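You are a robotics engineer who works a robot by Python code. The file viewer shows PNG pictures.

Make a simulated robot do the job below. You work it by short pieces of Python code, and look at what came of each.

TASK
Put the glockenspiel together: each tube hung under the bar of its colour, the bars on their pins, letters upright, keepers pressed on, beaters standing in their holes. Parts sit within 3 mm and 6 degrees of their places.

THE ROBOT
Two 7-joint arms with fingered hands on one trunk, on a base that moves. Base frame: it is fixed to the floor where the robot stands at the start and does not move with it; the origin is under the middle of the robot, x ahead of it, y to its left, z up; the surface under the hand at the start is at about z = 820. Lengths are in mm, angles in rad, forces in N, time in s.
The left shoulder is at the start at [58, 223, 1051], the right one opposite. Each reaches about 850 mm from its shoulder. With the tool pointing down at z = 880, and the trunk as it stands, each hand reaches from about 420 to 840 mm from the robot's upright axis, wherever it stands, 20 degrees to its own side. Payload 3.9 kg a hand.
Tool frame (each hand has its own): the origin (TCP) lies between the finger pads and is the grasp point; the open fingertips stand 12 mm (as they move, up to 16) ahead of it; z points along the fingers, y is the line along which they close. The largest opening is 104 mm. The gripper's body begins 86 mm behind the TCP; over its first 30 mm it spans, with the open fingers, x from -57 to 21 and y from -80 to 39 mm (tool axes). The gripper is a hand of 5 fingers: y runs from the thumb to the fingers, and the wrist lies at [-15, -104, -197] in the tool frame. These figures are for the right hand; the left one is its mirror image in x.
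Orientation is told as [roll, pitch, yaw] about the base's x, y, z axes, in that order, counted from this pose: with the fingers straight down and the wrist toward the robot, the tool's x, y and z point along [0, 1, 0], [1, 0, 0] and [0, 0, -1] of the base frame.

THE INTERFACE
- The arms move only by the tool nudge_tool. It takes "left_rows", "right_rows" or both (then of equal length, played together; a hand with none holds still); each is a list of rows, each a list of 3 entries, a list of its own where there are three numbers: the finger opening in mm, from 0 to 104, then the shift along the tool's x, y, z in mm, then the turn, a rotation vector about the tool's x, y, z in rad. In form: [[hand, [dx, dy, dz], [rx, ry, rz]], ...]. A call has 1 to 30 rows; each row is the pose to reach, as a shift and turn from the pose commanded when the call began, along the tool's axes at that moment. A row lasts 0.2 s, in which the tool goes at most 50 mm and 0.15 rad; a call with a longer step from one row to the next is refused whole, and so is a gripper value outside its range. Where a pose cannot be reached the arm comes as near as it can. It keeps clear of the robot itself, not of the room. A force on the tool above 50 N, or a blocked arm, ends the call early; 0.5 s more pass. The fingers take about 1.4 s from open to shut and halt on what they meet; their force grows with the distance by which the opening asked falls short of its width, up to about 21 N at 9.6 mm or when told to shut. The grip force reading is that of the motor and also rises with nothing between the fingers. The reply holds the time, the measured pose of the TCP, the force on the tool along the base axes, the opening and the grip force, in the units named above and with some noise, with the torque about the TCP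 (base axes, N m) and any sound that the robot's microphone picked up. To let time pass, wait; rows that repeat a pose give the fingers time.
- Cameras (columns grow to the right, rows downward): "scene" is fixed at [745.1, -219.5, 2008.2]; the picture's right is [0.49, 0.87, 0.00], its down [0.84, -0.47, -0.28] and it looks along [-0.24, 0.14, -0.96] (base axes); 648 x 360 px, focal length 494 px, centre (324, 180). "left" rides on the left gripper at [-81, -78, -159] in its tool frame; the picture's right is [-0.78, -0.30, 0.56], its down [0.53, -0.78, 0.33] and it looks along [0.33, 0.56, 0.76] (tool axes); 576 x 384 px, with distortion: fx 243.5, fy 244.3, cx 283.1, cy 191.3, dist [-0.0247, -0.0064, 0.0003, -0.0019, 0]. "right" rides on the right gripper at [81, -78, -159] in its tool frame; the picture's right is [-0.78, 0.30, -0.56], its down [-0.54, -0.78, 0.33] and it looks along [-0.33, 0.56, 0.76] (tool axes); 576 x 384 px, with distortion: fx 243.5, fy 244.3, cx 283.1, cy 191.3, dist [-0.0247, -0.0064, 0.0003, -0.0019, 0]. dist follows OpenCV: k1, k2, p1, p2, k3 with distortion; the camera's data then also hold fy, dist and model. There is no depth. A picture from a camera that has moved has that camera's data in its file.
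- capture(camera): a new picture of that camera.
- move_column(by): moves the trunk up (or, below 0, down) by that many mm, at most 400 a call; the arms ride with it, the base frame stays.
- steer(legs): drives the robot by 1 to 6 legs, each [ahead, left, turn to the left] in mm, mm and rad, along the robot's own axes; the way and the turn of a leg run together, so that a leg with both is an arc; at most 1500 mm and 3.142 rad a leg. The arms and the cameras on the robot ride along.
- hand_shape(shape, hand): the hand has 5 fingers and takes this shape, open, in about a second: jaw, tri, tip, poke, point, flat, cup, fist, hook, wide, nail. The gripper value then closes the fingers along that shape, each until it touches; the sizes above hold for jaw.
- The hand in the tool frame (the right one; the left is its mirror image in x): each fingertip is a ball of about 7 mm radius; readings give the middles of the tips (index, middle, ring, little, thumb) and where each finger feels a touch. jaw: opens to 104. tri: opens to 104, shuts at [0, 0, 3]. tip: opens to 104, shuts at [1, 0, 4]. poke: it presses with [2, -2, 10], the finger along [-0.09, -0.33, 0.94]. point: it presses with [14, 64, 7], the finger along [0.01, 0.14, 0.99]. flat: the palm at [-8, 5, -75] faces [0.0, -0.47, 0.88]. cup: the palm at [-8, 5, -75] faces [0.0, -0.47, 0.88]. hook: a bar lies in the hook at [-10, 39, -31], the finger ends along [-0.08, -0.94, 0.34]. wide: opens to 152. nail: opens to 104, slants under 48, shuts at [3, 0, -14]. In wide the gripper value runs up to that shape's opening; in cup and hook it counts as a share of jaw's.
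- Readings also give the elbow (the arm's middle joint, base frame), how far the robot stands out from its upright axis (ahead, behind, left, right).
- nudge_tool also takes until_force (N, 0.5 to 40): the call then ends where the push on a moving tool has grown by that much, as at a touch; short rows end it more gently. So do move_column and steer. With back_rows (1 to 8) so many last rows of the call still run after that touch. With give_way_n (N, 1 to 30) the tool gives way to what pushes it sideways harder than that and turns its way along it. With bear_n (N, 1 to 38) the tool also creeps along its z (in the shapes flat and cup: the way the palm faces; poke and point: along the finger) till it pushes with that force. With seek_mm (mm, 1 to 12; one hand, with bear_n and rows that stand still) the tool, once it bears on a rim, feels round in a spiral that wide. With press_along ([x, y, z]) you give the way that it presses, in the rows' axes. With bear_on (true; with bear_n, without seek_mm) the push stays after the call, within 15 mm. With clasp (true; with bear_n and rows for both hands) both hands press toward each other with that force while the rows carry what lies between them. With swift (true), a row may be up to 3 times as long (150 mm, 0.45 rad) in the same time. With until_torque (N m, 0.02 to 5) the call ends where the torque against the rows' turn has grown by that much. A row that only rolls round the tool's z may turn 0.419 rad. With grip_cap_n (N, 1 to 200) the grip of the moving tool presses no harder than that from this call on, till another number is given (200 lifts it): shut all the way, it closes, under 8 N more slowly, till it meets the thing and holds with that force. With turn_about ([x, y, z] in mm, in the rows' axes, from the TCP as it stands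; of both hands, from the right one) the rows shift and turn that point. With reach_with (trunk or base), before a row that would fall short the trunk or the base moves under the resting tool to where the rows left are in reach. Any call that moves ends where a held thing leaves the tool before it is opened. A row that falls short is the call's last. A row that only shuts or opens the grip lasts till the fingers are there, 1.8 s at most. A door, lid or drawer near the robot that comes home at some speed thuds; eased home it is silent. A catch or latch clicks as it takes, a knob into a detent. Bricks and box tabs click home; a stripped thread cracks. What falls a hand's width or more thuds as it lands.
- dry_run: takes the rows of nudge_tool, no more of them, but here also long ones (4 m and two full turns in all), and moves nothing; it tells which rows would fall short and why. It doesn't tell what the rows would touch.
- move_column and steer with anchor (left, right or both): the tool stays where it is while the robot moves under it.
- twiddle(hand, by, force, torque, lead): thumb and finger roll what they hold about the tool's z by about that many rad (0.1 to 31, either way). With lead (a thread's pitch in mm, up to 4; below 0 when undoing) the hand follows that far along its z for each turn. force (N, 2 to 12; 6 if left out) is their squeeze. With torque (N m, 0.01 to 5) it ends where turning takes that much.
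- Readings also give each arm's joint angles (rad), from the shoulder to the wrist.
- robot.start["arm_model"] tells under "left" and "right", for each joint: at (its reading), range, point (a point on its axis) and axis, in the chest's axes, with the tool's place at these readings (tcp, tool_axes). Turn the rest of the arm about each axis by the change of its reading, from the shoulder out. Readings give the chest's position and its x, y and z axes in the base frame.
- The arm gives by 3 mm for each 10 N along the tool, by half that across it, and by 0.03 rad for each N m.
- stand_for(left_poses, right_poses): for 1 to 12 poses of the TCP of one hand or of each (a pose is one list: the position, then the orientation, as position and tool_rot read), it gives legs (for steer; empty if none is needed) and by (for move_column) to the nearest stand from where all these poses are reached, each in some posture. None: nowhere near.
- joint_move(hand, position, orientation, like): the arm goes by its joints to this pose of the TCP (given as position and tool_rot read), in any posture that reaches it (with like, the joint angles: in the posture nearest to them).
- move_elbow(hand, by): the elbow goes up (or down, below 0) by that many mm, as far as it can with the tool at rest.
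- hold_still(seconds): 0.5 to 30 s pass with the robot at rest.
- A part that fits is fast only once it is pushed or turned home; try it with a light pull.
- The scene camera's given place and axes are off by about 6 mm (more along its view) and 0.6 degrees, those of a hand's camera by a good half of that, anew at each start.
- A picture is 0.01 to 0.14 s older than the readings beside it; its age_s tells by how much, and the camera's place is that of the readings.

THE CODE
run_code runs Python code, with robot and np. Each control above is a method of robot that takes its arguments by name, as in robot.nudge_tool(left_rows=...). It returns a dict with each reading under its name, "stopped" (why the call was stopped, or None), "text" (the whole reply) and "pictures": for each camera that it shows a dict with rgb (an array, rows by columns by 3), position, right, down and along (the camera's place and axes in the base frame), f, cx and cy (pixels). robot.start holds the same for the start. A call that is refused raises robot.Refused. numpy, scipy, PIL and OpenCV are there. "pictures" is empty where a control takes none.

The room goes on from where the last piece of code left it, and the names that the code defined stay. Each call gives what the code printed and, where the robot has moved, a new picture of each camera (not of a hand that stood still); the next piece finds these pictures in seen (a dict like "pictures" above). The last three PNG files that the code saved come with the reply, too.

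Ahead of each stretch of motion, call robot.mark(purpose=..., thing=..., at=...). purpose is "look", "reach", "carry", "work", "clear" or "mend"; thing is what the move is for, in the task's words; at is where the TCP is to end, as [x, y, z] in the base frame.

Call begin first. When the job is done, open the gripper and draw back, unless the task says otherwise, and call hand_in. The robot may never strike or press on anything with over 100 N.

Request:
begin()

```text
The code runs in /workdir/runs/start0.
clock: 0.0
left_position: [573.6, 250.7, 1094.3]
left_tool_rot: [0.0, 0.003, 0.0]
left_force: [0.7, 0.0, 0.9]
left_moment: [0.0, 0.01, 0.03]
left_grip_width: 103.9
left_grip_force: 0.1
left_shape: jaw
left_fingertips: [[-5.5, 57.3, 3.1], [11.0, 58.9, 4.3], [27.1, 59.8, 0.0], [43.4, 56.7, -19.2], [-0.3, -58.2, 2.3]]
left_joint angles: [1.672, 0.574, -0.579, 1.553, 0.908, -2.014, 0.522]
left_elbow: [338.9, 392.5, 1048.6]
right_position: [496.8, -216.2, 1142.6]
right_tool_rot: [0.001, 0.001, 0.0]
right_force: [-0.7, 0.0, 0.0]
right_moment: [0.05, 0.02, 0.02]
right_grip_width: 104.0
right_grip_force: 0.0
right_shape: jaw
right_fingertips: [[6.2, 57.9, 2.8], [-11.2, 58.5, 4.2], [-28.5, 59.0, -0.5], [-42.5, 56.8, -18.2], [0.0, -59.1, 2.2]]
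right_joint angles: [1.976, 0.71, -0.881, 1.717, -1.841, 2.007, -2.302]
right_elbow: [305.9, -428.7, 1125.5]
trunk travel left (down, up): [-175.0, 216.0]
robot x, y, heading: [-1.2, 1.7, -0.001]
stands out: [650.0, 423.0, 471.0, 505.0]
chest position: [21.6, -0.2, 1057.1]
chest axes: [[0.9856, 0.0, -0.1689], [0.0, 1.0, 0.0], [0.1689, 0.0, 0.9856]]
at 0 s; pictures: scene, right, left
```

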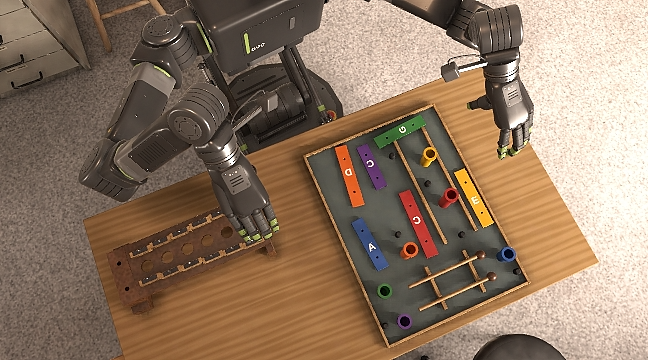

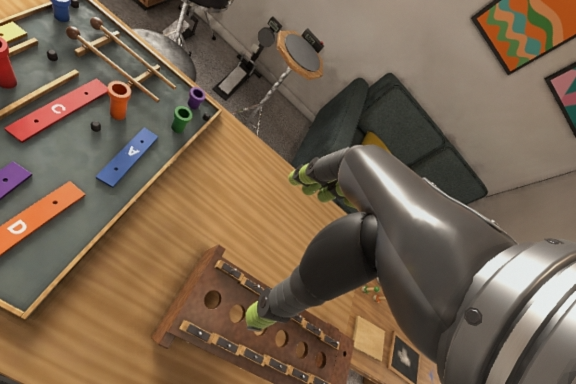

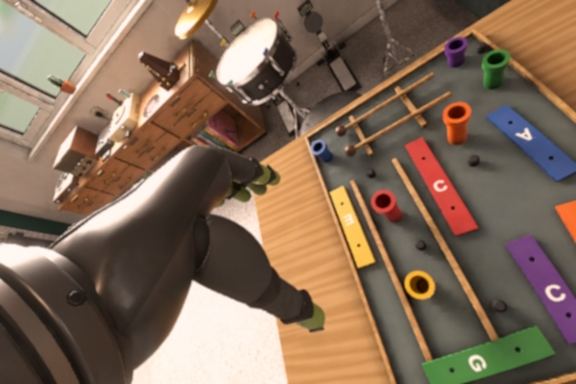

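```python
from PIL import Image
import cv2, json
print(robot.start.keys())
P=robot.start['pictures']
for k,v in P.items():
    print(k,{a:(b if a!='rgb' else b.shape) for a,b in v.items()})
print(robot.start['arm_model'])
def crop(img,box,s,name):
    im=Image.fromarray(img).crop(box)
    im=im.resize((int(im.width*s),int(im.height*s)),Image.LANCZOS); im.save(name)
crop(P['scene']['rgb'],(290,90,550,360),4.5,'a.png')
crop(P['scene']['rgb'],(90,190,300,330),6,'b.png')
crop(P['right']['rgb'],(140,220,380,384),5,'c.png')
```

```text
dict_keys(['stopped', 'text', 'clock', 'left_position', 'left_tool_rot', 'left_force', 'left_moment', 'left_grip_width', 'left_grip_force', 'left_shape', 'left_fingertips', 'left_joint angles', 'left_elbow', 'right_position', 'right_tool_rot', 'right_force', 'right_moment', 'right_grip_width', 'right_grip_force', 'right_shape', 'right_fingertips', 'right_joint angles', 'right_elbow', 'trunk travel left (down, up)', 'robot x, y, heading', 'stands out', 'chest position', 'chest axes', 'pictures', 'arm_model'])
scene {'position': array([ 745.1, -219.5, 2008.2]), 'right': array([0.4931, 0.87  , 0.    ]), 'down': array([ 0.8356, -0.4736, -0.2783]), 'along': array([-0.2421,  0.1372, -0.9605]), 'f': 494.5, 'cx': 324.0, 'cy': 180.0, 'age_s': 0.071, 'rgb': (360, 648, 3)}
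right {'position': array([ 418.1, -137.1, 1301.8]), 'right': array([ 0.2973, -0.7748,  0.558 ]), 'down': array([-0.7762, -0.5364, -0.3312]), 'along': array([ 0.556 , -0.3346, -0.7608]), 'f': 243.5, 'cx': 283.1, 'cy': 191.3, 'fy': 244.3, 'dist': array([-0.0247, -0.0064,  0.0003, -0.0019,  0.    ]), 'model': 'radial', 'age_s': 0.025, 'rgb': (384, 576, 3)}
left {'position': array([ 495.4,  170. , 1252.2]), 'right': array([-0.2969, -0.7762, -0.5563]), 'down': array([-0.7776,  0.5346, -0.3308]), 'along': array([ 0.5542,  0.3344, -0.7623]), 'f': 243.5, 'cx': 283.1, 'cy': 191.3, 'fy': 244.3, 'dist': array([-0.0247, -0.0064,  0.0003, -0.0019,  0.    ]), 'model': 'radial', 'age_s': 0.046, 'rgb': (384, 576, 3)}
{'left': {'at': [1.67168, 0.57474, -0.57945, 1.55352, 0.90687, -2.01341, 0.52168], 'range': [[-1.15192, 2.96706], [-0.40143, 2.56563], [-2.56563, 2.56563], [0.03491, 2.51327], [-2.86234, 2.86234], [-2.00713, 2.00713], [-3.00197, 3.00197]], 'point': [[37.4, 153.6, 0.3], [37.4, 223.1, 0.3], [119.4, 276.5, 8.8], [315.1, 392.0, 45.9], [353.4, 359.5, 131.0], [399.5, 266.9, 308.7], [439.6, 266.9, 271.1]], 'axis': [[0.0, -1.0, 0.0], [-0.1032, 0.0, 0.9947], [-0.8348, -0.5437, -0.0866], [0.509, -0.7023, -0.4977], [-0.2242, 0.4501, -0.8644], [-0.3409, -0.8672, -0.3631], [-0.7289, -0.0001, 0.6846]], 'slides': [False, False, False, False, False, False, False], 'tcp': [536.0, 251.9, 132.2], 'tool_axes': [[-0.0004, 1.0, -0.0002], [0.9854, 0.0004, 0.1702], [0.1702, -0.0001, -0.9854]]}, 'right': {'at': [1.97554, 0.71035, -0.88139, 1.7181, -1.84097, 2.00783, -2.30209], 'range': [[-1.15192, 2.96706], [-0.40143, 2.56563], [-2.56563, 2.56563], [0.03491, 2.51327], [-2.86234, 2.86234], [-2.00713, 2.00713], [-3.00197, 3.00197]], 'point': [[37.4, -153.5, 0.3], [37.4, -223.0, 0.3], [105.8, -287.1,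 29.8], [269.6, -425.0, 114.4], [294.2, -370.9, 193.3], [316.0, -232.2, 343.6], [356.1, -232.2, 305.9]], 'axis': [[0.0, -1.0, 0.0], [0.3961, 0.0, -0.9182], [0.6961, -0.6521, 0.3003], [-0.6865, -0.4821, 0.5443], [0.1057, 0.6744, 0.7307], [-0.5101, 0.6676, -0.5424], [0.7286, 0.0003, -0.6849]], 'slides': [False, False, False, False, False, False, False], 'tcp': [452.4, -217.1, 166.9], 'tool_axes': [[-0.0004, 1.0, -0.0001], [0.9855, 0.0005, 0.1697], [0.1697, 0.0, -0.9855]]}}
at 0 s; pictures: a.png, b.png, c.png
```

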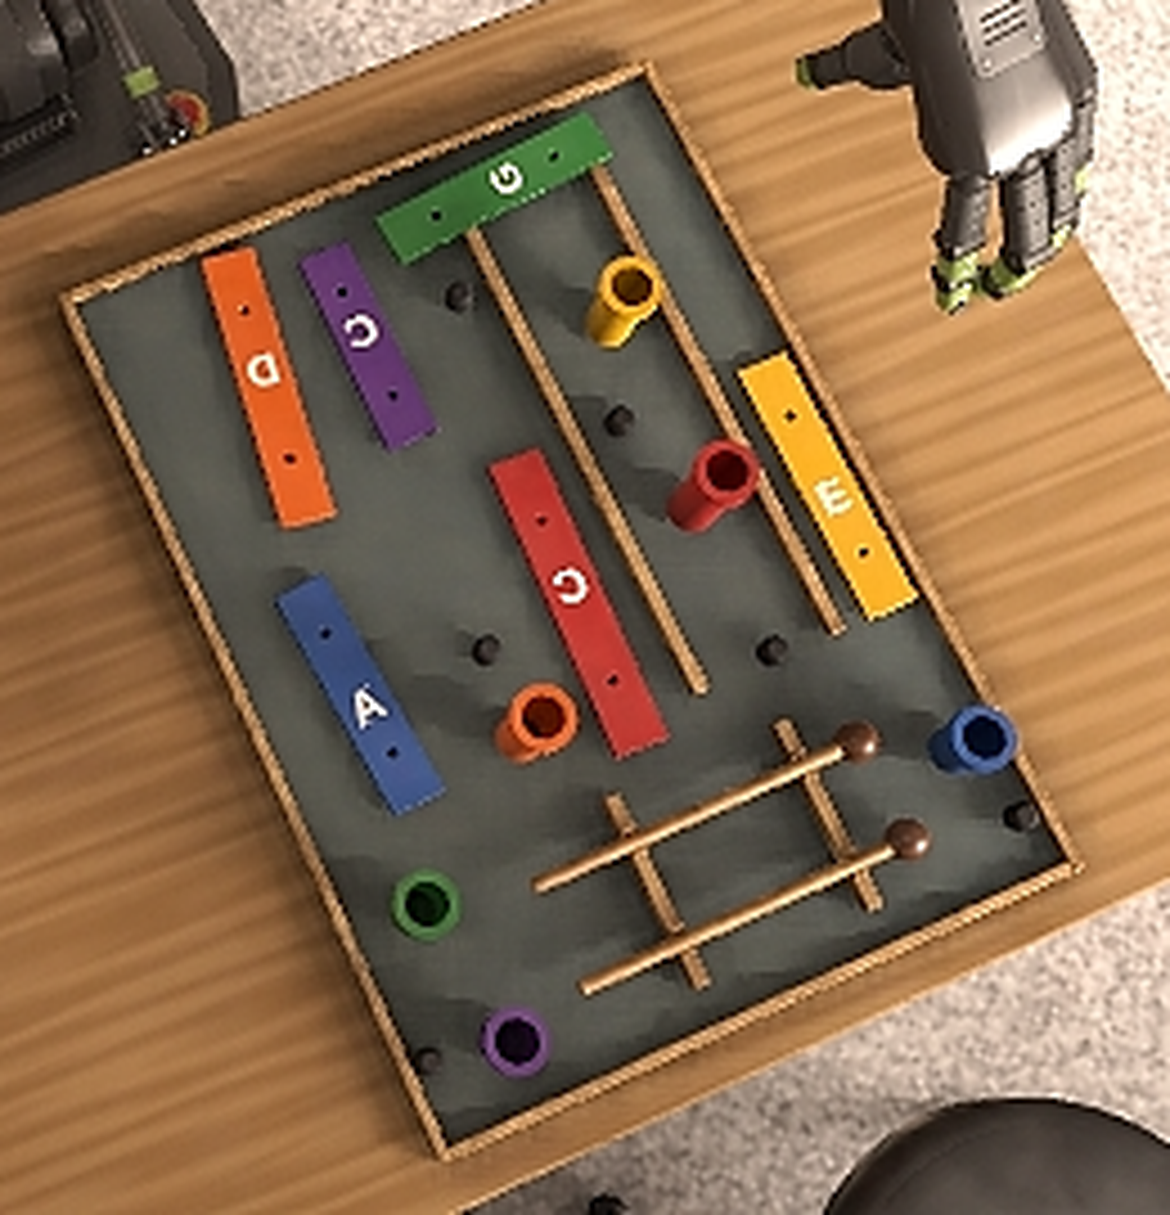

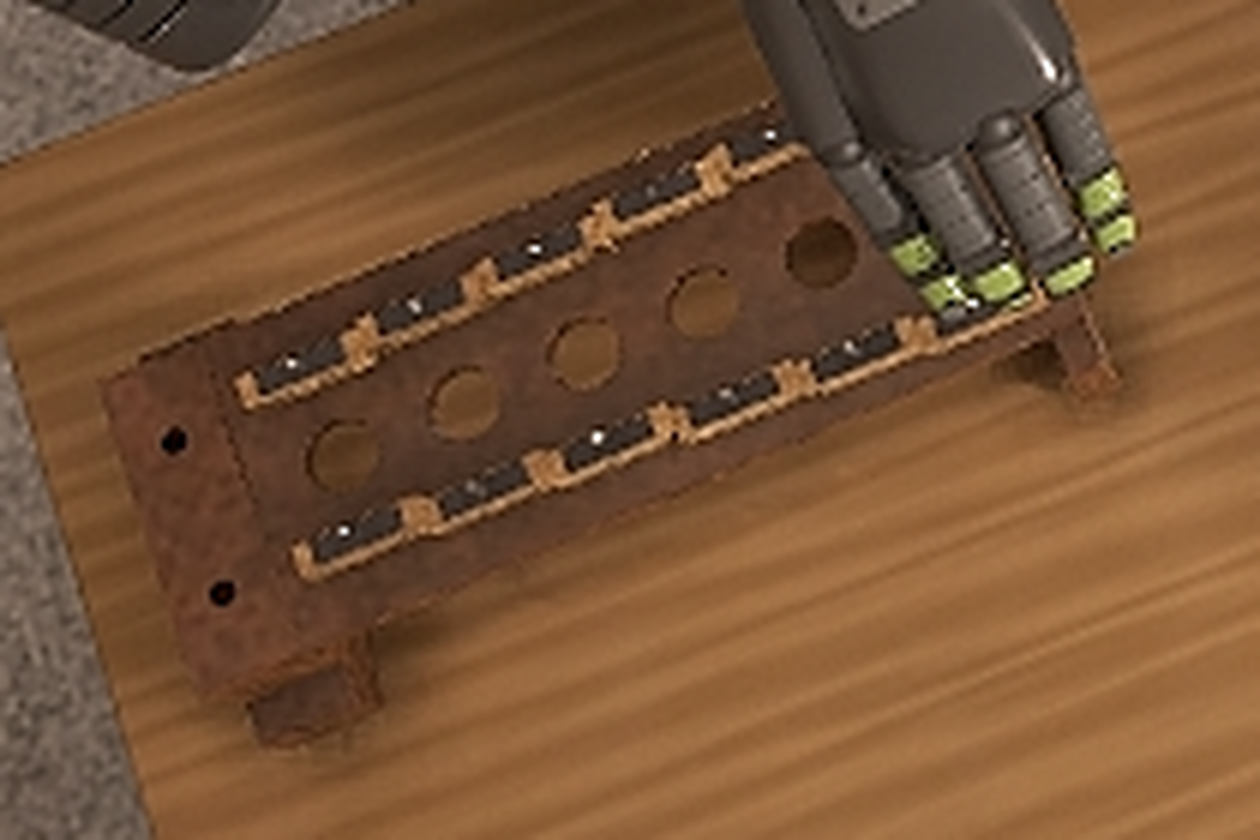

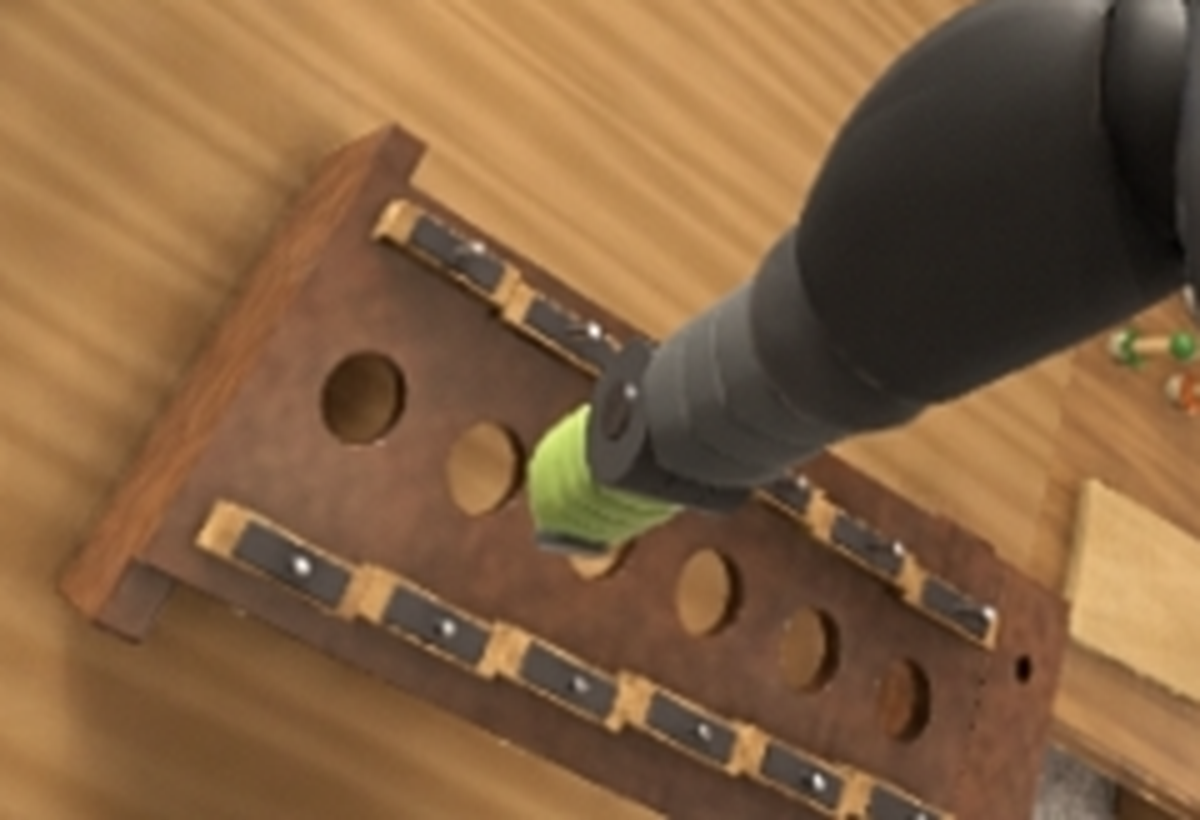

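```python
import time
from scipy.spatial.transform import Rotation as Rot
def avgcap(cam,n=6):
    ims=[];pp=[]
    for i in range(n):
        r=robot.capture(camera=cam); p=r['pictures'][cam]; ims.append(p['rgb'].astype(float)); pp.append(p)
    p=dict(pp[-1]); p['rgb']=np.clip(np.mean(ims,0)+.5,0,255).astype(np.uint8)
    for k in ['position','right','down','along']:
        p[k]=np.mean([q[k] for q in pp],0)
    p['r']={k:v for k,v in r.items() if k!='pictures'}
    return p
def Kof(p):
    return np.array([[p['f'],0,p['cx']],[0,p.get('fy',p['f']),p['cy']],[0,0,1.]]), np.array(p.get('dist',np.zeros(5)),float)
def Rof(p):
    R=np.array([p['right'],p['down'],p['along']],float)
    u,s,vt=np.linalg.svd(R); return u@vt
def proj(p,X):
    X=np.atleast_2d(np.array(X,float)); K,d=Kof(p); R=Rof(p)
    Y=(X-p['position'])@R.T
    x=Y[:,0]/Y[:,2]; y=Y[:,1]/Y[:,2]; r2=x*x+y*y
    k=1+d[0]*r2+d[1]*r2*r2
    xd=x*k+2*d[2]*x*y+d[3]*(r2+2*x*x); yd=y*k+d[2]*(r2+2*y*y)+2*d[3]*x*y
    uv=np.stack([K[0,0]*xd+K[0,2],K[1,1]*yd+K[1,2]],1)
    uv[(Y[:,2]<=0)|(r2>4)]=-1e4
    return uv
def ray(p,uv):
    K,d=Kof(p); n=cv2.undistortPointsIter(np.array(uv,float).reshape(-1,1,2),K,d,None,None,(3,50,1e-9)).reshape(-1,2)
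    v=np.c_[n,np.ones(len(n))]@Rof(p); return v/np.linalg.norm(v,axis=1,keepdims=True)
def onz(p,uv,z):
    v=ray(p,uv); t=(z-p['position'][2])/v[:,2]; return p['position']+v*t[:,None]
def tri(obs):
    A=np.zeros((3,3));b=np.zeros(3)
    for p,uv in obs:
        v=ray(p,uv)[0]; M=np.eye(3)-np.outer(v,v); A+=M; b+=M@p['position']
    X=np.linalg.solve(A,b)
    return X,[np.round(proj(p,X)[0]-uv,2) for p,uv in obs]
def ortho(p,xr,yr,z,s,name=None,grid=20):
    # up = +x, left=+y
    H=int((xr[1]-xr[0])*s);W=int((yr[1]-yr[0])*s)
    xs=xr[1]-(np.arange(H)+.5)/s; ys=yr[1]-(np.arange(W)+.5)/s
    X,Y=np.meshgrid(xs,ys,indexing='ij')
    uv=proj(p,np.c_[X.ravel(),Y.ravel(),np.full(X.size,z)]).astype(np.float32)
    im=cv2.remap(p['rgb'],uv[:,0].reshape(H,W),uv[:,1].reshape(H,W),cv2.INTER_CUBIC)
    if grid:
        im=im.copy()
        for x in range(int(np.ceil(xr[0]/grid)*grid),int(xr[1]),grid):
            r=int((xr[1]-x)*s); cv2.line(im,(0,r),(8,r),(255,255,255),1); cv2.putText(im,str(x),(10,r+4),0,.4,(255,255,255),1)
        for y in range(int(np.ceil(yr[0]/grid)*grid),int(yr[1]),grid):
            c=int((yr[1]-y)*s); cv2.line(im,(c,0),(c,8),(255,255,255),1); cv2.putText(im,str(y),(c-14,20),0,.35,(255,255,255),1)
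    if name: Image.fromarray(im).save(name)
    return im
S0=avgcap('scene',8); R0=avgcap('right',8); L0=avgcap('left',8)
print(S0['r']['clock'], L0['r']['clock'])
ortho(S0,(330,900),(-620,400),820,1.5,'a.png',50)
crop(R0['rgb'],(0,0,240,330),4,'b.png')
crop(L0['rgb'],(290,20,576,384),3.6,'c.png')
```

```text
Traceback (most recent call last):
  File "code2", line 54, in <module>
    print(S0['r']['clock'], L0['r']['clock'])
          ~~~~~~~^^^^^^^^^
KeyError: 'clock'
at 0 s; pictures: none, as the robot has not moved
```

```python
print(S0['r'])
ortho(S0,(330,900),(-620,400),820,1.5,'a.png',50)
crop(R0['rgb'],(0,0,240,330),4,'b.png')
crop(L0['rgb'],(290,20,576,384),3.6,'c.png')
```

```text
{'stopped': None, 'text': 'taken', 'taken': ''}
at 0 s; pictures: a.png, b.png, c.png
```

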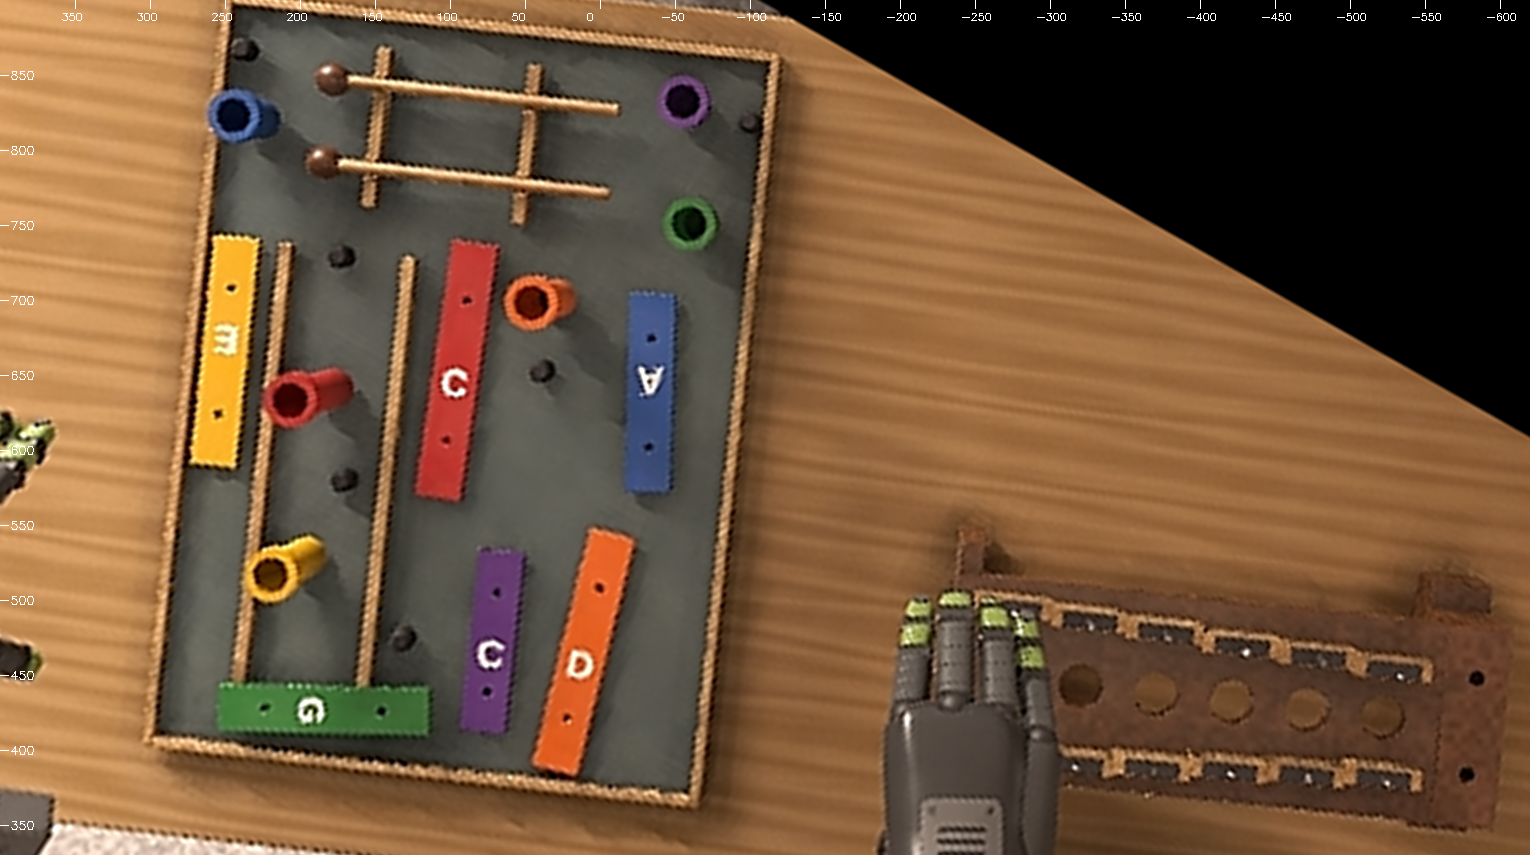

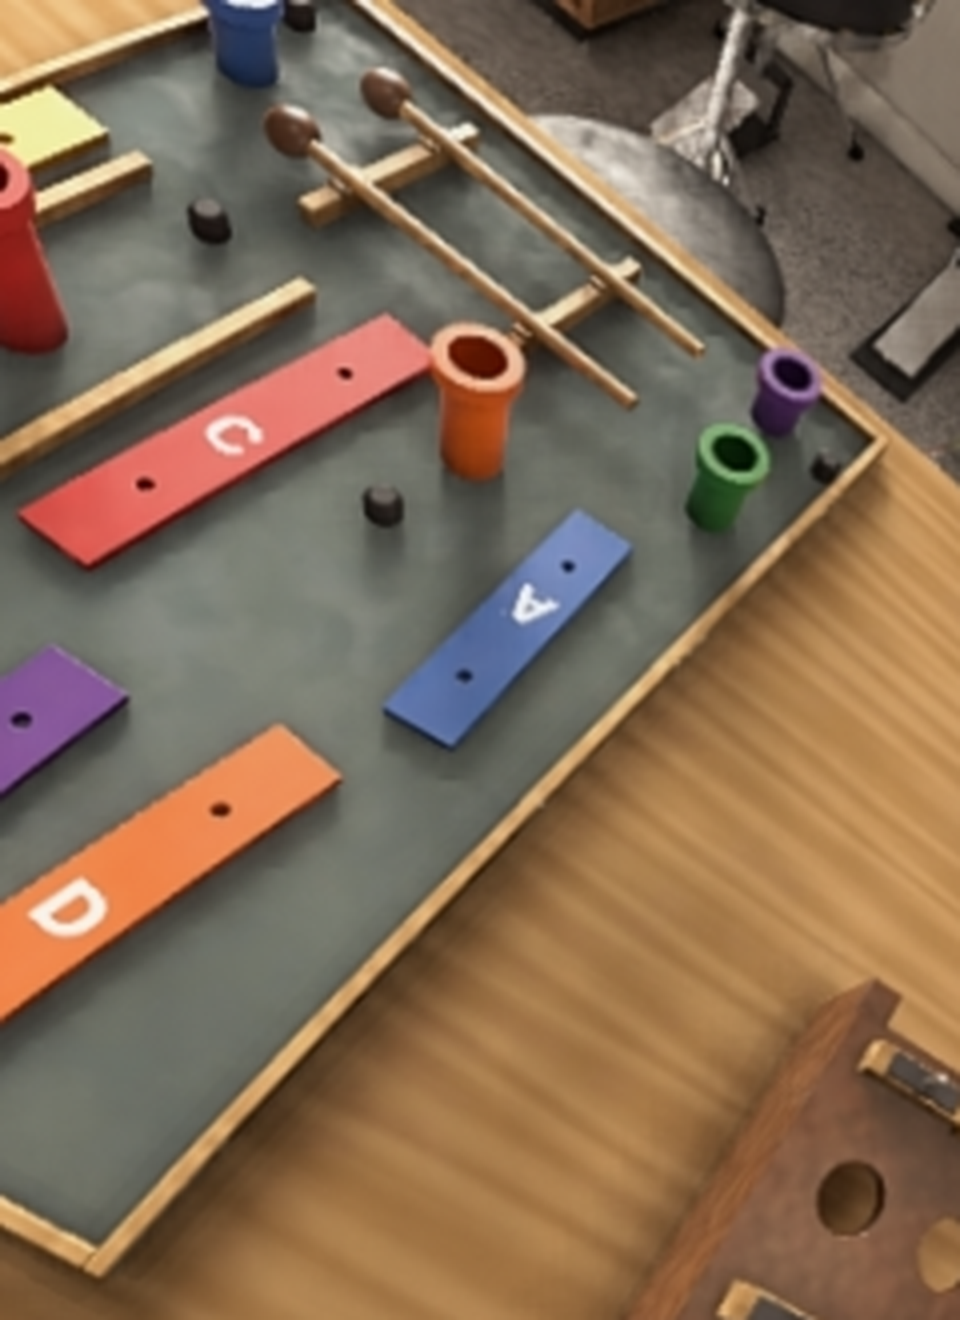

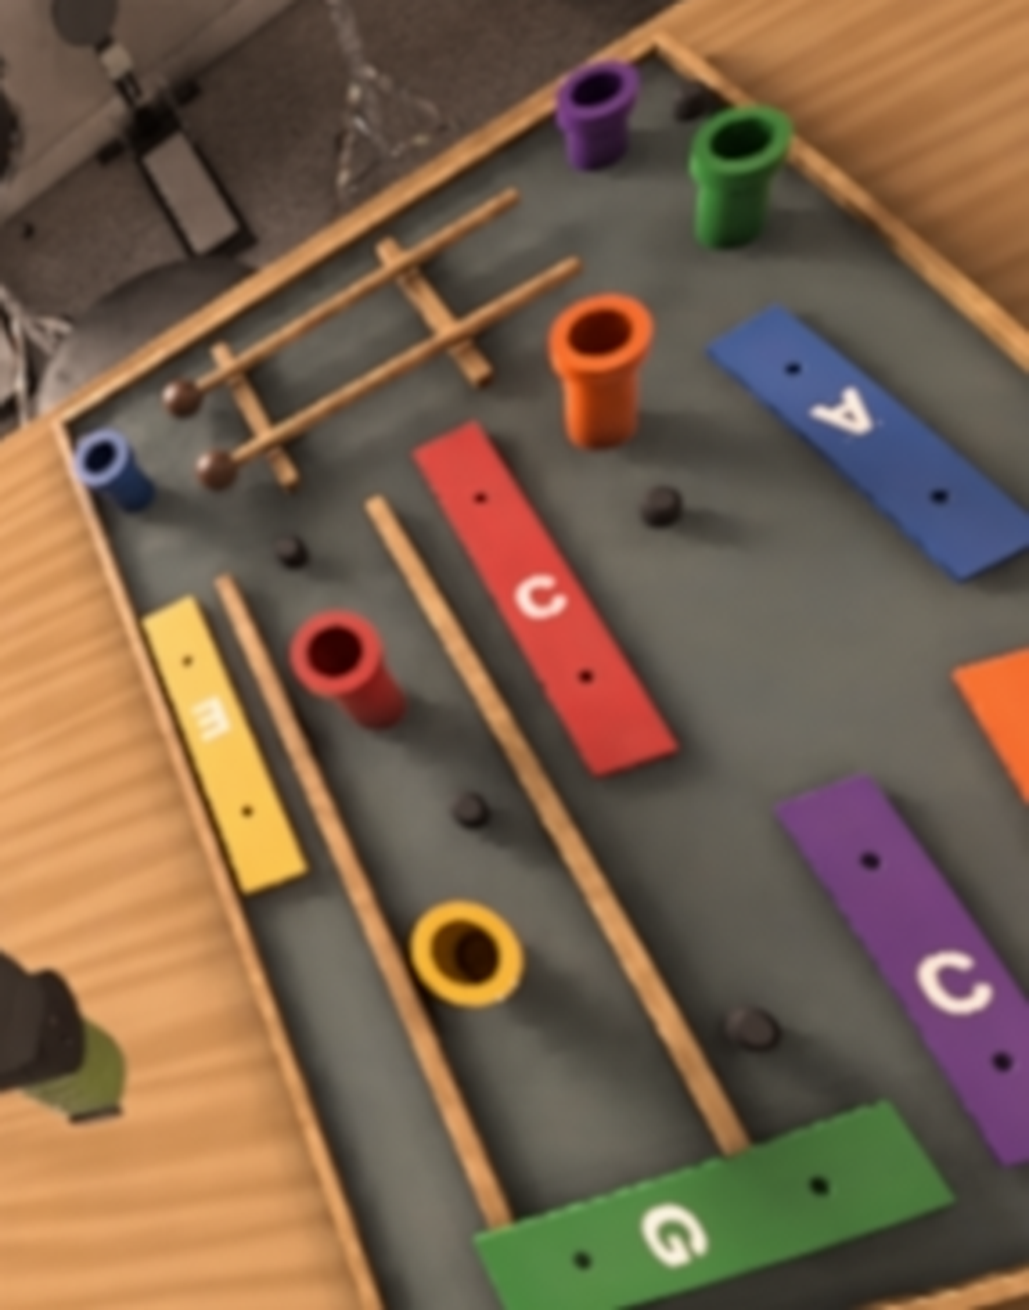

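```python
def zoom(p,c,w=40,s=12,pts=None,lab=True,gain=1.0):
    img=p['rgb'] if isinstance(p,dict) else p
    x0=int(round(c[0]))-w; y0=int(round(c[1]))-w
    M=np.array([[s,0,(-x0+.5)*s-.5],[0,s,(-y0+.5)*s-.5]],float)
    im=cv2.warpAffine(img,M,(2*w*s,2*w*s),flags=cv2.INTER_CUBIC)
    if gain!=1: im=np.clip(255*(im/255.)**(1/gain),0,255).astype(np.uint8)
    if lab:
        st=10 if w>=20 else 5
        for x in range((x0//st+1)*st,x0+2*w,st):
            cc=int((x-x0+.5)*s); cv2.line(im,(cc,0),(cc,6),(255,255,255),1); cv2.putText(im,str(x),(cc-12,18),0,.38,(255,255,255),1)
        for y in range((y0//st+1)*st,y0+2*w,st):
            cc=int((y-y0+.5)*s); cv2.line(im,(0,cc),(6,cc),(255,255,255),1); cv2.putText(im,str(y),(8,cc+4),0,.38,(255,255,255),1)
    if pts is not None:
        for q in np.atleast_2d(pts):
            cv2.drawMarker(im,(int((q[0]-x0+.5)*s),int((q[1]-y0+.5)*s)),(0,255,255),cv2.MARKER_CROSS,7,1)
    return im
def save(ims,name,cols=None):
    if not isinstance(ims,list): ims=[ims]
    cols=cols or len(ims); h=max(i.shape[0] for i in ims); w=max(i.shape[1] for i in ims)
    rows=(len(ims)+cols-1)//cols; out=np.zeros((rows*h,cols*w,3),np.uint8)
    for k,i in enumerate(ims): out[(k//cols)*h:(k//cols)*h+i.shape[0],(k%cols)*w:(k%cols)*w+i.shape[1]]=i
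    Image.fromarray(out).save(name)
def darkblob(p,uv,r=4,bright=False):
    g=p['rgb'].astype(float).sum(2)
    if bright: g=-g
    uv=np.array(uv,float)
    for it in range(4):
        x0,y0=int(round(uv[0])),int(round(uv[1])); R=int(np.ceil(r))+1
        ys,xs=np.mgrid[y0-R:y0+R+1,x0-R:x0+R+1]
        ok=(ys>=0)&(ys<g.shape[0])&(xs>=0)&(xs<g.shape[1]); ys=ys[ok];xs=xs[ok]
        d=np.hypot(xs-uv[0],ys-uv[1]); v=g[ys,xs]
        bg=np.median(v[(d>r-1)&(d<=r+.7)]); mn=v[d<=r].min()
        w=np.clip(bg-v-0.25*(bg-mn),0,None)*(d<=r)
        uv=np.array([(w*xs).sum(),(w*ys).sum()])/w.sum()
    return uv
def sc(x,y): return np.array([290+x/4.5-.5,90+y/4.5-.5])
def rc(x,y): return np.array([x/4-.5,y/4-.5])
def lc(x,y): return np.array([290+x/3.6-.5,20+y/3.6-.5])
F={
'Cf':dict(s=sc(612,680),r=rc(345,373),l=lc(480,497)),
'Cn':dict(s=sc(541,520),r=rc(145,484),l=lc(586,677)),
'Af':dict(s=sc(392,752),r=rc(568,567),l=lc(793,369)),
'An':dict(s=sc(325,633),r=rc(464,676),l=lc(939,496)),
'cf':dict(s=sc(392,395),r=rc(21,719),l=lc(870,861)),
'cn':dict(s=sc(342,291),l=lc(1002,1062)),
'Df':dict(s=sc(290,458),r=rc(220,810)),
'Dn':dict(s=sc(244,310)),
'Ef':dict(s=sc(864,552),l=lc(187,661)),
'En':dict(s=sc(790,415),l=lc(247,811)),
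'Gl':dict(s=sc(553,156),l=lc(583,1260)),
'Gr':dict(s=sc(436,215),l=lc(819,1186)),
}
CAM=dict(s=S0,r=R0,l=L0)
for k,d in F.items():
    for c in d: d[c]=darkblob(CAM[c],d[c],3 if c=='s' else 4)
T={
'tO':dict(s=sc(544,717),r=rc(478,357),l=lc(602,331)),
'tG':dict(s=sc(426,906),r=rc(734,452),l=lc(741,139)),
'tP':dict(s=sc(516,1041),r=rc(791,372),l=lc(599,87)),
'tR':dict(s=sc(727,470),l=lc(336,652)),
'tY':dict(s=sc(632,285),l=lc(467,953)),
'tB':dict(s=sc(985,737),l=lc(101,458)),
'b1':dict(s=sc(858,742),r=rc(292,130),l=lc(216,469)),
'b2':dict(s=sc(907,838),r=rc(385,93),l=lc(182,397)),
'e1':dict(s=sc(536,887),r=rc(635,402),l=lc(578,264)),
'e2':dict(s=sc(584,989),r=rc(702,351),l=lc(516,195)),
'k1':dict(s=sc(486,650),r=rc(383,505),l=lc(661,506)),
'k2':dict(s=sc(772,650),r=rc(209,220),l=lc(291,551)),
'k3':dict(s=sc(619,420),l=lc(471,810)),
'k4':dict(s=sc(459,296),l=lc(752,1028)),
}
for k,d in {**F,**T}.items():
    if len(d)>1:
        X,e=tri([(CAM[c],d[c]) for c in d]); print(k,X.round(1),e)
```

```text
Cf [697.6  91.6 822.3] [array([ 0.75, -1.43]), array([2.8 , 1.15]), array([-0.48,  0.13])]
Cn [603.4 105.4 820.6] [array([ 0.34, -1.67]), array([3.37, 1.1 ]), array([-1.19, -0.33])]
Af [672.7 -32.9 824.7] [array([ 0.37, -1.18]), array([1.83, 0.91]), array([-1.45, -0.03])]
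An [599.6 -31.5 823.8] [array([-0.01, -1.37]), array([1.9, 0.8]), array([-2.4 , -0.51])]
cf [501.5  70.  822. ] [array([-0.18, -1.59]), array([2.6 , 0.53]), array([-2.25, -1.32])]
cn [433.8  75.8 815.2] [array([-0.99, -1.11]), array([-3.2 , -2.72])]
Df [506.2   3.6 814.6] [array([ 0.64, -0.69]), array([1.81, 0.52])]
Ef [708.5 251.2 812.4] [array([ 1.01, -0.2 ]), array([ 1.25, -0.1 ])]
En [623.2 262.1 805.5] [array([ 0.74, -0.1 ]), array([1.03, 0.02])]
Gl [419.6 229.  801.3] [array([-1.15, -0.96]), array([-2.59, -2.75])]
Gr [421.5 145.2 819.2] [array([-1.07, -1.17]), array([-3.14, -3.2 ])]
tO [698.5  32.1 893.4] [array([ 0.38, -1.44]), array([2.74, 1.06]), array([-1.23,  0.41])]
tG [749.3 -64.6 875.3] [array([ 0.87, -1.36]), array([2.16, 1.25]), array([-1.23,  0.35])]
tP [827.  -58.  863.5] [array([ 1.03, -1.5 ]), array([2.25, 1.32]), array([-1.06,  0.54])]
tR [639.5 181.9 891. ] [array([ 0.32, -0.  ]), array([0.52, 0.04])]
tY [523.6 202.8 864.5] [array([-0.45, -0.12]), array([-0.9 , -0.37])]
tB [820.8 230.9 862.2] [array([ 1.08, -0.28]), array([ 1.19, -0.21])]
b1 [789.1 184.9 833.7] [array([ 1.3 , -1.82]), array([3.58, 1.26]), array([0.37, 0.52])]
b2 [843.1 178.3 835.4] [array([ 1.49, -1.77]), array([3.38, 0.93]), array([0.7, 0.8])]
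e1 [769.2  -5.6 835.6] [array([ 0.56, -1.17]), array([1.8 , 1.04]), array([-0.96,  0.16])]
e2 [824.4 -11.3 836.4] [array([ 0.69, -1.26]), array([1.88, 1.11]), array([-0.91,  0.3 ])]
k1 [650.1  40.  823.9] [array([ 0.47, -1.3 ]), array([2.51, 0.87]), array([-0.92,  0.11])]
k2 [726.1 175.9 823.7] [array([ 1.25, -1.66]), array([3.5 , 1.17]), array([0.43, 0.37])]
k3 [577.3 173.6 810.1] [array([-0.11, -0.02]), array([-0.19, -0.05])]
k4 [468.5 133.5 810. ] [array([-0.82, -0.62]), array([-2.1 , -1.51])]
at 0 s; pictures: none, as the robot has not moved
```

```python
for i in range(3):
    p=robot.capture(camera='right')['pictures']['right']; print(p['position'],p['along'],p['right'])
pi=np.pi
def sf(name,**k):
    try:
        r=robot.stand_for(**k); print(name,'|',r['text'])
    except Exception as e: print(name,'ERR',e)
fr=[[450,-260,940,0,0,0],[430,-500,940,0,0,0]]
sf('frame',right_poses=fr)
sf('frame+90',right_poses=[[450,-260,930,0,0,pi/2],[430,-500,930,0,0,pi/2]])
sf('frame-90',right_poses=[[450,-260,930,0,0,-pi/2],[430,-500,930,0,0,-pi/2]])
for n,q in dict(red=[640,182,890,0,0,.6],org=[698,32,890,0,0,.4],yel=[524,203,880,0,0,.8],grn=[749,-65,870,0,0,.2],blu=[821,231,865,0,0,.6],pur=[827,-58,860,0,0,.2],E=[665,252,828,0,0,pi/2],C=[650,98,828,0,0,pi/2],k=[868,238,830,0,0,.6]).items():
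    sf(n,right_poses=[q]); sf(n+'+fr',right_poses=[q]+fr)
crop(S0['rgb'],(180,0,400,180),5,'a.png')
```

```text
[ 418.1 -137.1 1301.8] [ 0.556  -0.3346 -0.7608] [ 0.2973 -0.7748  0.558 ]
[ 418.1 -137.1 1301.8] [ 0.556  -0.3346 -0.7608] [ 0.2973 -0.7748  0.558 ]
[ 418.1 -137.1 1301.8] [ 0.556  -0.3346 -0.7608] [ 0.2973 -0.7748  0.558 ]
frame | legs: []
by: 0.0
frame+90 | legs: [[0.0, -75.0, 0.0]]
by: 0.0
frame-90 | legs: []
by: 0.0
red | legs: [[0.0, 0.0, 0.524]]
by: 0.0
red+fr | legs: [[0.0, 75.0, 0.0], [0.0, 0.0, 0.262]]
by: 0.0
org | legs: [[0.0, 0.0, 0.262]]
by: -100.0
org+fr | legs: [[0.0, 0.0, 0.262]]
by: -100.0
yel | legs: [[0.0, 75.0, 0.0]]
by: 0.0
yel+fr | legs: [[0.0, 75.0, 0.0]]
by: 0.0
grn | legs: [[0.0, 0.0, 0.524]]
by: 0.0
grn+fr | legs: [[0.0, 0.0, 0.262]]
by: -100.0
blu | legs: [[0.0, 150.0, 0.0], [0.0, 0.0, 1.047]]
by: -100.0
blu+fr | legs: [[0.0, 0.0, 1.047]]
by: 0.0
pur | legs: [[0.0, 0.0, 1.047]]
by: 0.0
pur+fr | legs: [[0.0, 0.0, 1.047]]
by: 0.0
E | legs: [[0.0, 150.0, 0.0], [0.0, 0.0, 0.524]]
by: -100.0
E+fr | legs: [[0.0, 0.0, 1.047]]
by: 0.0
C | legs: [[0.0, 0.0, 0.524]]
by: -100.0
C+fr | legs: [[0.0, 0.0, 0.524]]
by: -100.0
k | legs: [[600.0, 750.0, 0.0]]
by: 0.0
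k+fr | legs: [[0.0, 0.0, 1.047]]
by: -100.0
at 0 s; pictures: scene, a.png
```

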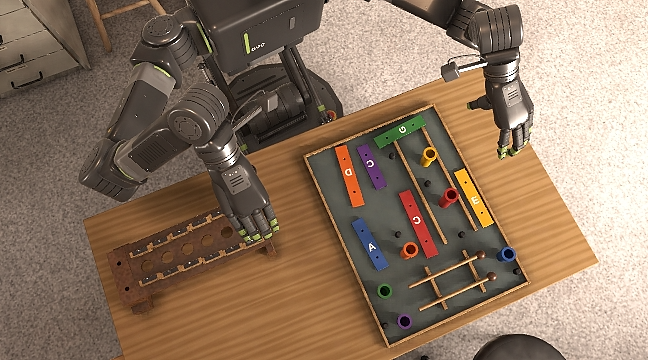

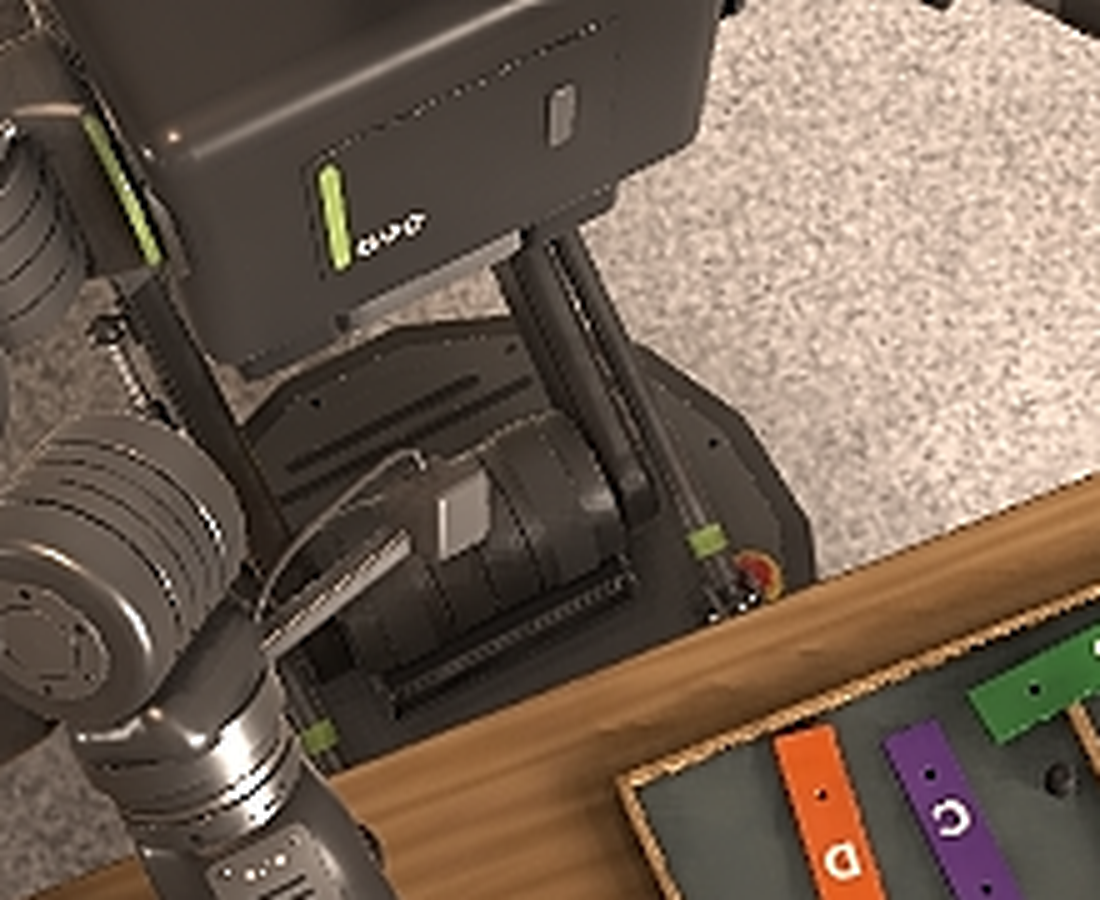

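```python
from scipy.optimize import least_squares
def corr(p,d):
    # d: 3 shift in camera axes, 3 rotvec in camera axes
    R=Rof(p); q=dict(p); q['position']=p['position']+d[:3]@R
    R2=Rot.from_rotvec(d[3:6]).as_matrix().T@R
    q['right'],q['down'],q['along']=R2; return q
def c5(x,y): return np.array([140+x/5-.5,220+y/5-.5])
def s6(x,y): return np.array([90+x/6-.5,190+y/6-.5])
FR={'h2':dict(s=s6(821,252),r=c5(485,468)),'h4':dict(s=s6(584,353),r=c5(709,592)),'h5':dict(s=s6(464,403),r=c5(809,649)),'h6':dict(s=s6(343,455),r=c5(902,699)),
'bf':dict(s=darkblob(S0,s6(222,593),4),r=darkblob(R0,c5(1022,668),3.5))}
ALL={k:d for k,d in {**F,**T,**FR}.items() if len(d)>1}
names=list(ALL)
flat=['Cf','Cn','Af','An','cf','cn','Df','Ef','En']
def res(x):
    C={c:corr(CAM[c],x[6*i:6*i+6]) for i,c in enumerate('srl')}
    X=x[19:].reshape(-1,3); out=[]
    for k,Xk in zip(names,X):
        sig=.2 if k in F else .5
        for c,uv in ALL[k].items(): out+=list((proj(C[c],Xk)[0]-uv)/sig)
        if k in flat: out.append((Xk[2]-x[18])/.3)
    out+=list(x[0:3]/np.array([5,5,8]))+list(x[3:6]/.01)
    for i in (1,2): out+=list(x[6*i:6*i+3]/3)+list(x[6*i+3:6*i+6]/.006)
    out.append((x[18]-828)/5)
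    return np.array(out)
x0=np.r_[np.zeros(18),825,np.concatenate([tri([(CAM[c],d[c]) for c in d])[0] for d in ALL.values()])]
s=least_squares(res,x0,x_scale='jac'); x=s.x
print(s.cost,x[:18].reshape(3,6).round(4),x[18])
DS,DR,DL=x[:18].reshape(3,6)
C0={c:corr(CAM[c],x[6*i:6*i+6]) for i,c in enumerate('srl')}
PT=dict(zip(names,x[19:].reshape(-1,3)))
for k in names: print(k,PT[k].round(1),[(proj(C0[c],PT[k])[0]-uv).round(1) for c,uv in ALL[k].items()])
ortho(C0['s'],(250,950),(-680,500),820,1.3,'a.png',50)
save([zoom(L0,(345,225),50,9),zoom(S0,(475,198),37,12)],'b.png')
save([zoom(R0,(25,45),45,10),zoom(R0,(195,110),30,15)],'c.png')
```

```text
9.511219209389346 [[-8.7020e-01 -1.2762e+00 -3.3152e+00  5.3000e-03  1.2000e-03 -9.7000e-03]
 [ 7.0900e-02  6.7100e-01 -2.0180e-01 -9.0000e-04 -2.3000e-03  8.5000e-03]
 [ 3.4330e-01  4.5100e-02  2.1201e+00 -2.5000e-03  5.0000e-04 -4.2000e-03]] 831.5436314883825
Cf [693.2  93.3 831.5] [array([0.1, 0. ]), array([-0.1, -0. ]), array([ 0.1, -0. ])]
Cn [600.  106.4 831.5] [array([-0. , -0.2]), array([ 0.1, -0. ]), array([-0.,  0.])]
Af [669.5 -29.7 831.6] [array([0. , 0.1]), array([-0.,  0.]), array([0., 0.])]
An [596.9 -28.5 831.6] [array([-0.1, -0.1]), array([0. , 0.1]), array([-0.1, -0.1])]
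cf [500.1  71.4 831.6] [array([0. , 0.2]), array([-0.,  0.]), array([-0. ,  0.1])]
cn [433.9  78.  831.5] [array([ 0.2, -0. ]), array([ 0.1, -0. ])]
Df [503.5   3.4 831.6] [array([-0. ,  0.1]), array([-0.,  0.])]
Ef [699.9 250.  831.5] [array([-0. , -0.1]), array([-0. , -0.1])]
En [616.3 258.  831.5] [array([ 0., -0.]), array([ 0., -0.])]
Gl [423.5 222.  839.8] [array([-0.1, -0.1]), array([-0., -0.])]
Gr [422.4 145.  840.5] [array([-0., -0.]), array([-0., -0.])]
tO [694.8  34.5 899.7] [array([-0.2,  0. ]), array([ 0. , -0.1]), array([-0. ,  0.1])]
tG [745.8 -61.  880.3] [array([ 0.3, -0.1]), array([0.2, 0.1]), array([0.1, 0. ])]
tP [822.8 -54.4 868.4] [array([ 0.1, -0.3]), array([0.3, 0.1]), array([-0.2,  0. ])]
tR [632.9 182.2 908.5] [array([-0., -0.]), array([-0., -0.])]
tY [521.2 199.3 893.5] [array([-0., -0.]), array([-0., -0.])]
tB [811.8 232.6 873.2] [array([-0.2,  0.1]), array([-0.2,  0. ])]
b1 [783.4 185.5 842.7] [array([ 0. , -0.1]), array([ 0.1, -0. ]), array([-0. ,  0.1])]
b2 [837.3 179.5 843.3] [array([0., 0.]), array([ 0.2, -0.3]), array([0.2, 0.3])]
e1 [765.   -2.6 841.9] [array([-0.3,  0.2]), array([-0.3,  0. ]), array([-0.1, -0.2])]
e2 [819.8  -8.2 842.3] [array([-0.4,  0. ]), array([-0.2,  0.1]), array([-0.3, -0.1])]
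k1 [646.8  42.4 832.3] [array([0.2, 0.2]), array([ 0.1, -0.2]), array([0.2, 0.2])]
k2 [721.  176.4 833.7] [array([0.2, 0. ]), array([ 0. , -0.1]), array([0.2, 0.1])]
k3 [572.9 173.1 834.4] [array([0.2, 0. ]), array([0.1, 0. ])]
k4 [468.4 134.  832.6] [array([0.3, 0.2]), array([0.1, 0.1])]
h2 [ 458.9 -310.3  902.5] [array([-0.1, -0. ]), array([-0. , -0.1])]
h4 [ 450.7 -404.3  903. ] [array([-0., -0.]), array([-0., -0.])]
h5 [ 446.  -451.1  903.1] [array([-0.1, -0. ]), array([-0. , -0.1])]
h6 [ 442.  -498.   902.7] [array([0., 0.]), array([0., 0.])]
bf [ 466.9 -556.5  902.7] [array([-0., -0.]), array([-0., -0.])]
at 0 s; pictures: a.png, b.png, c.png
```

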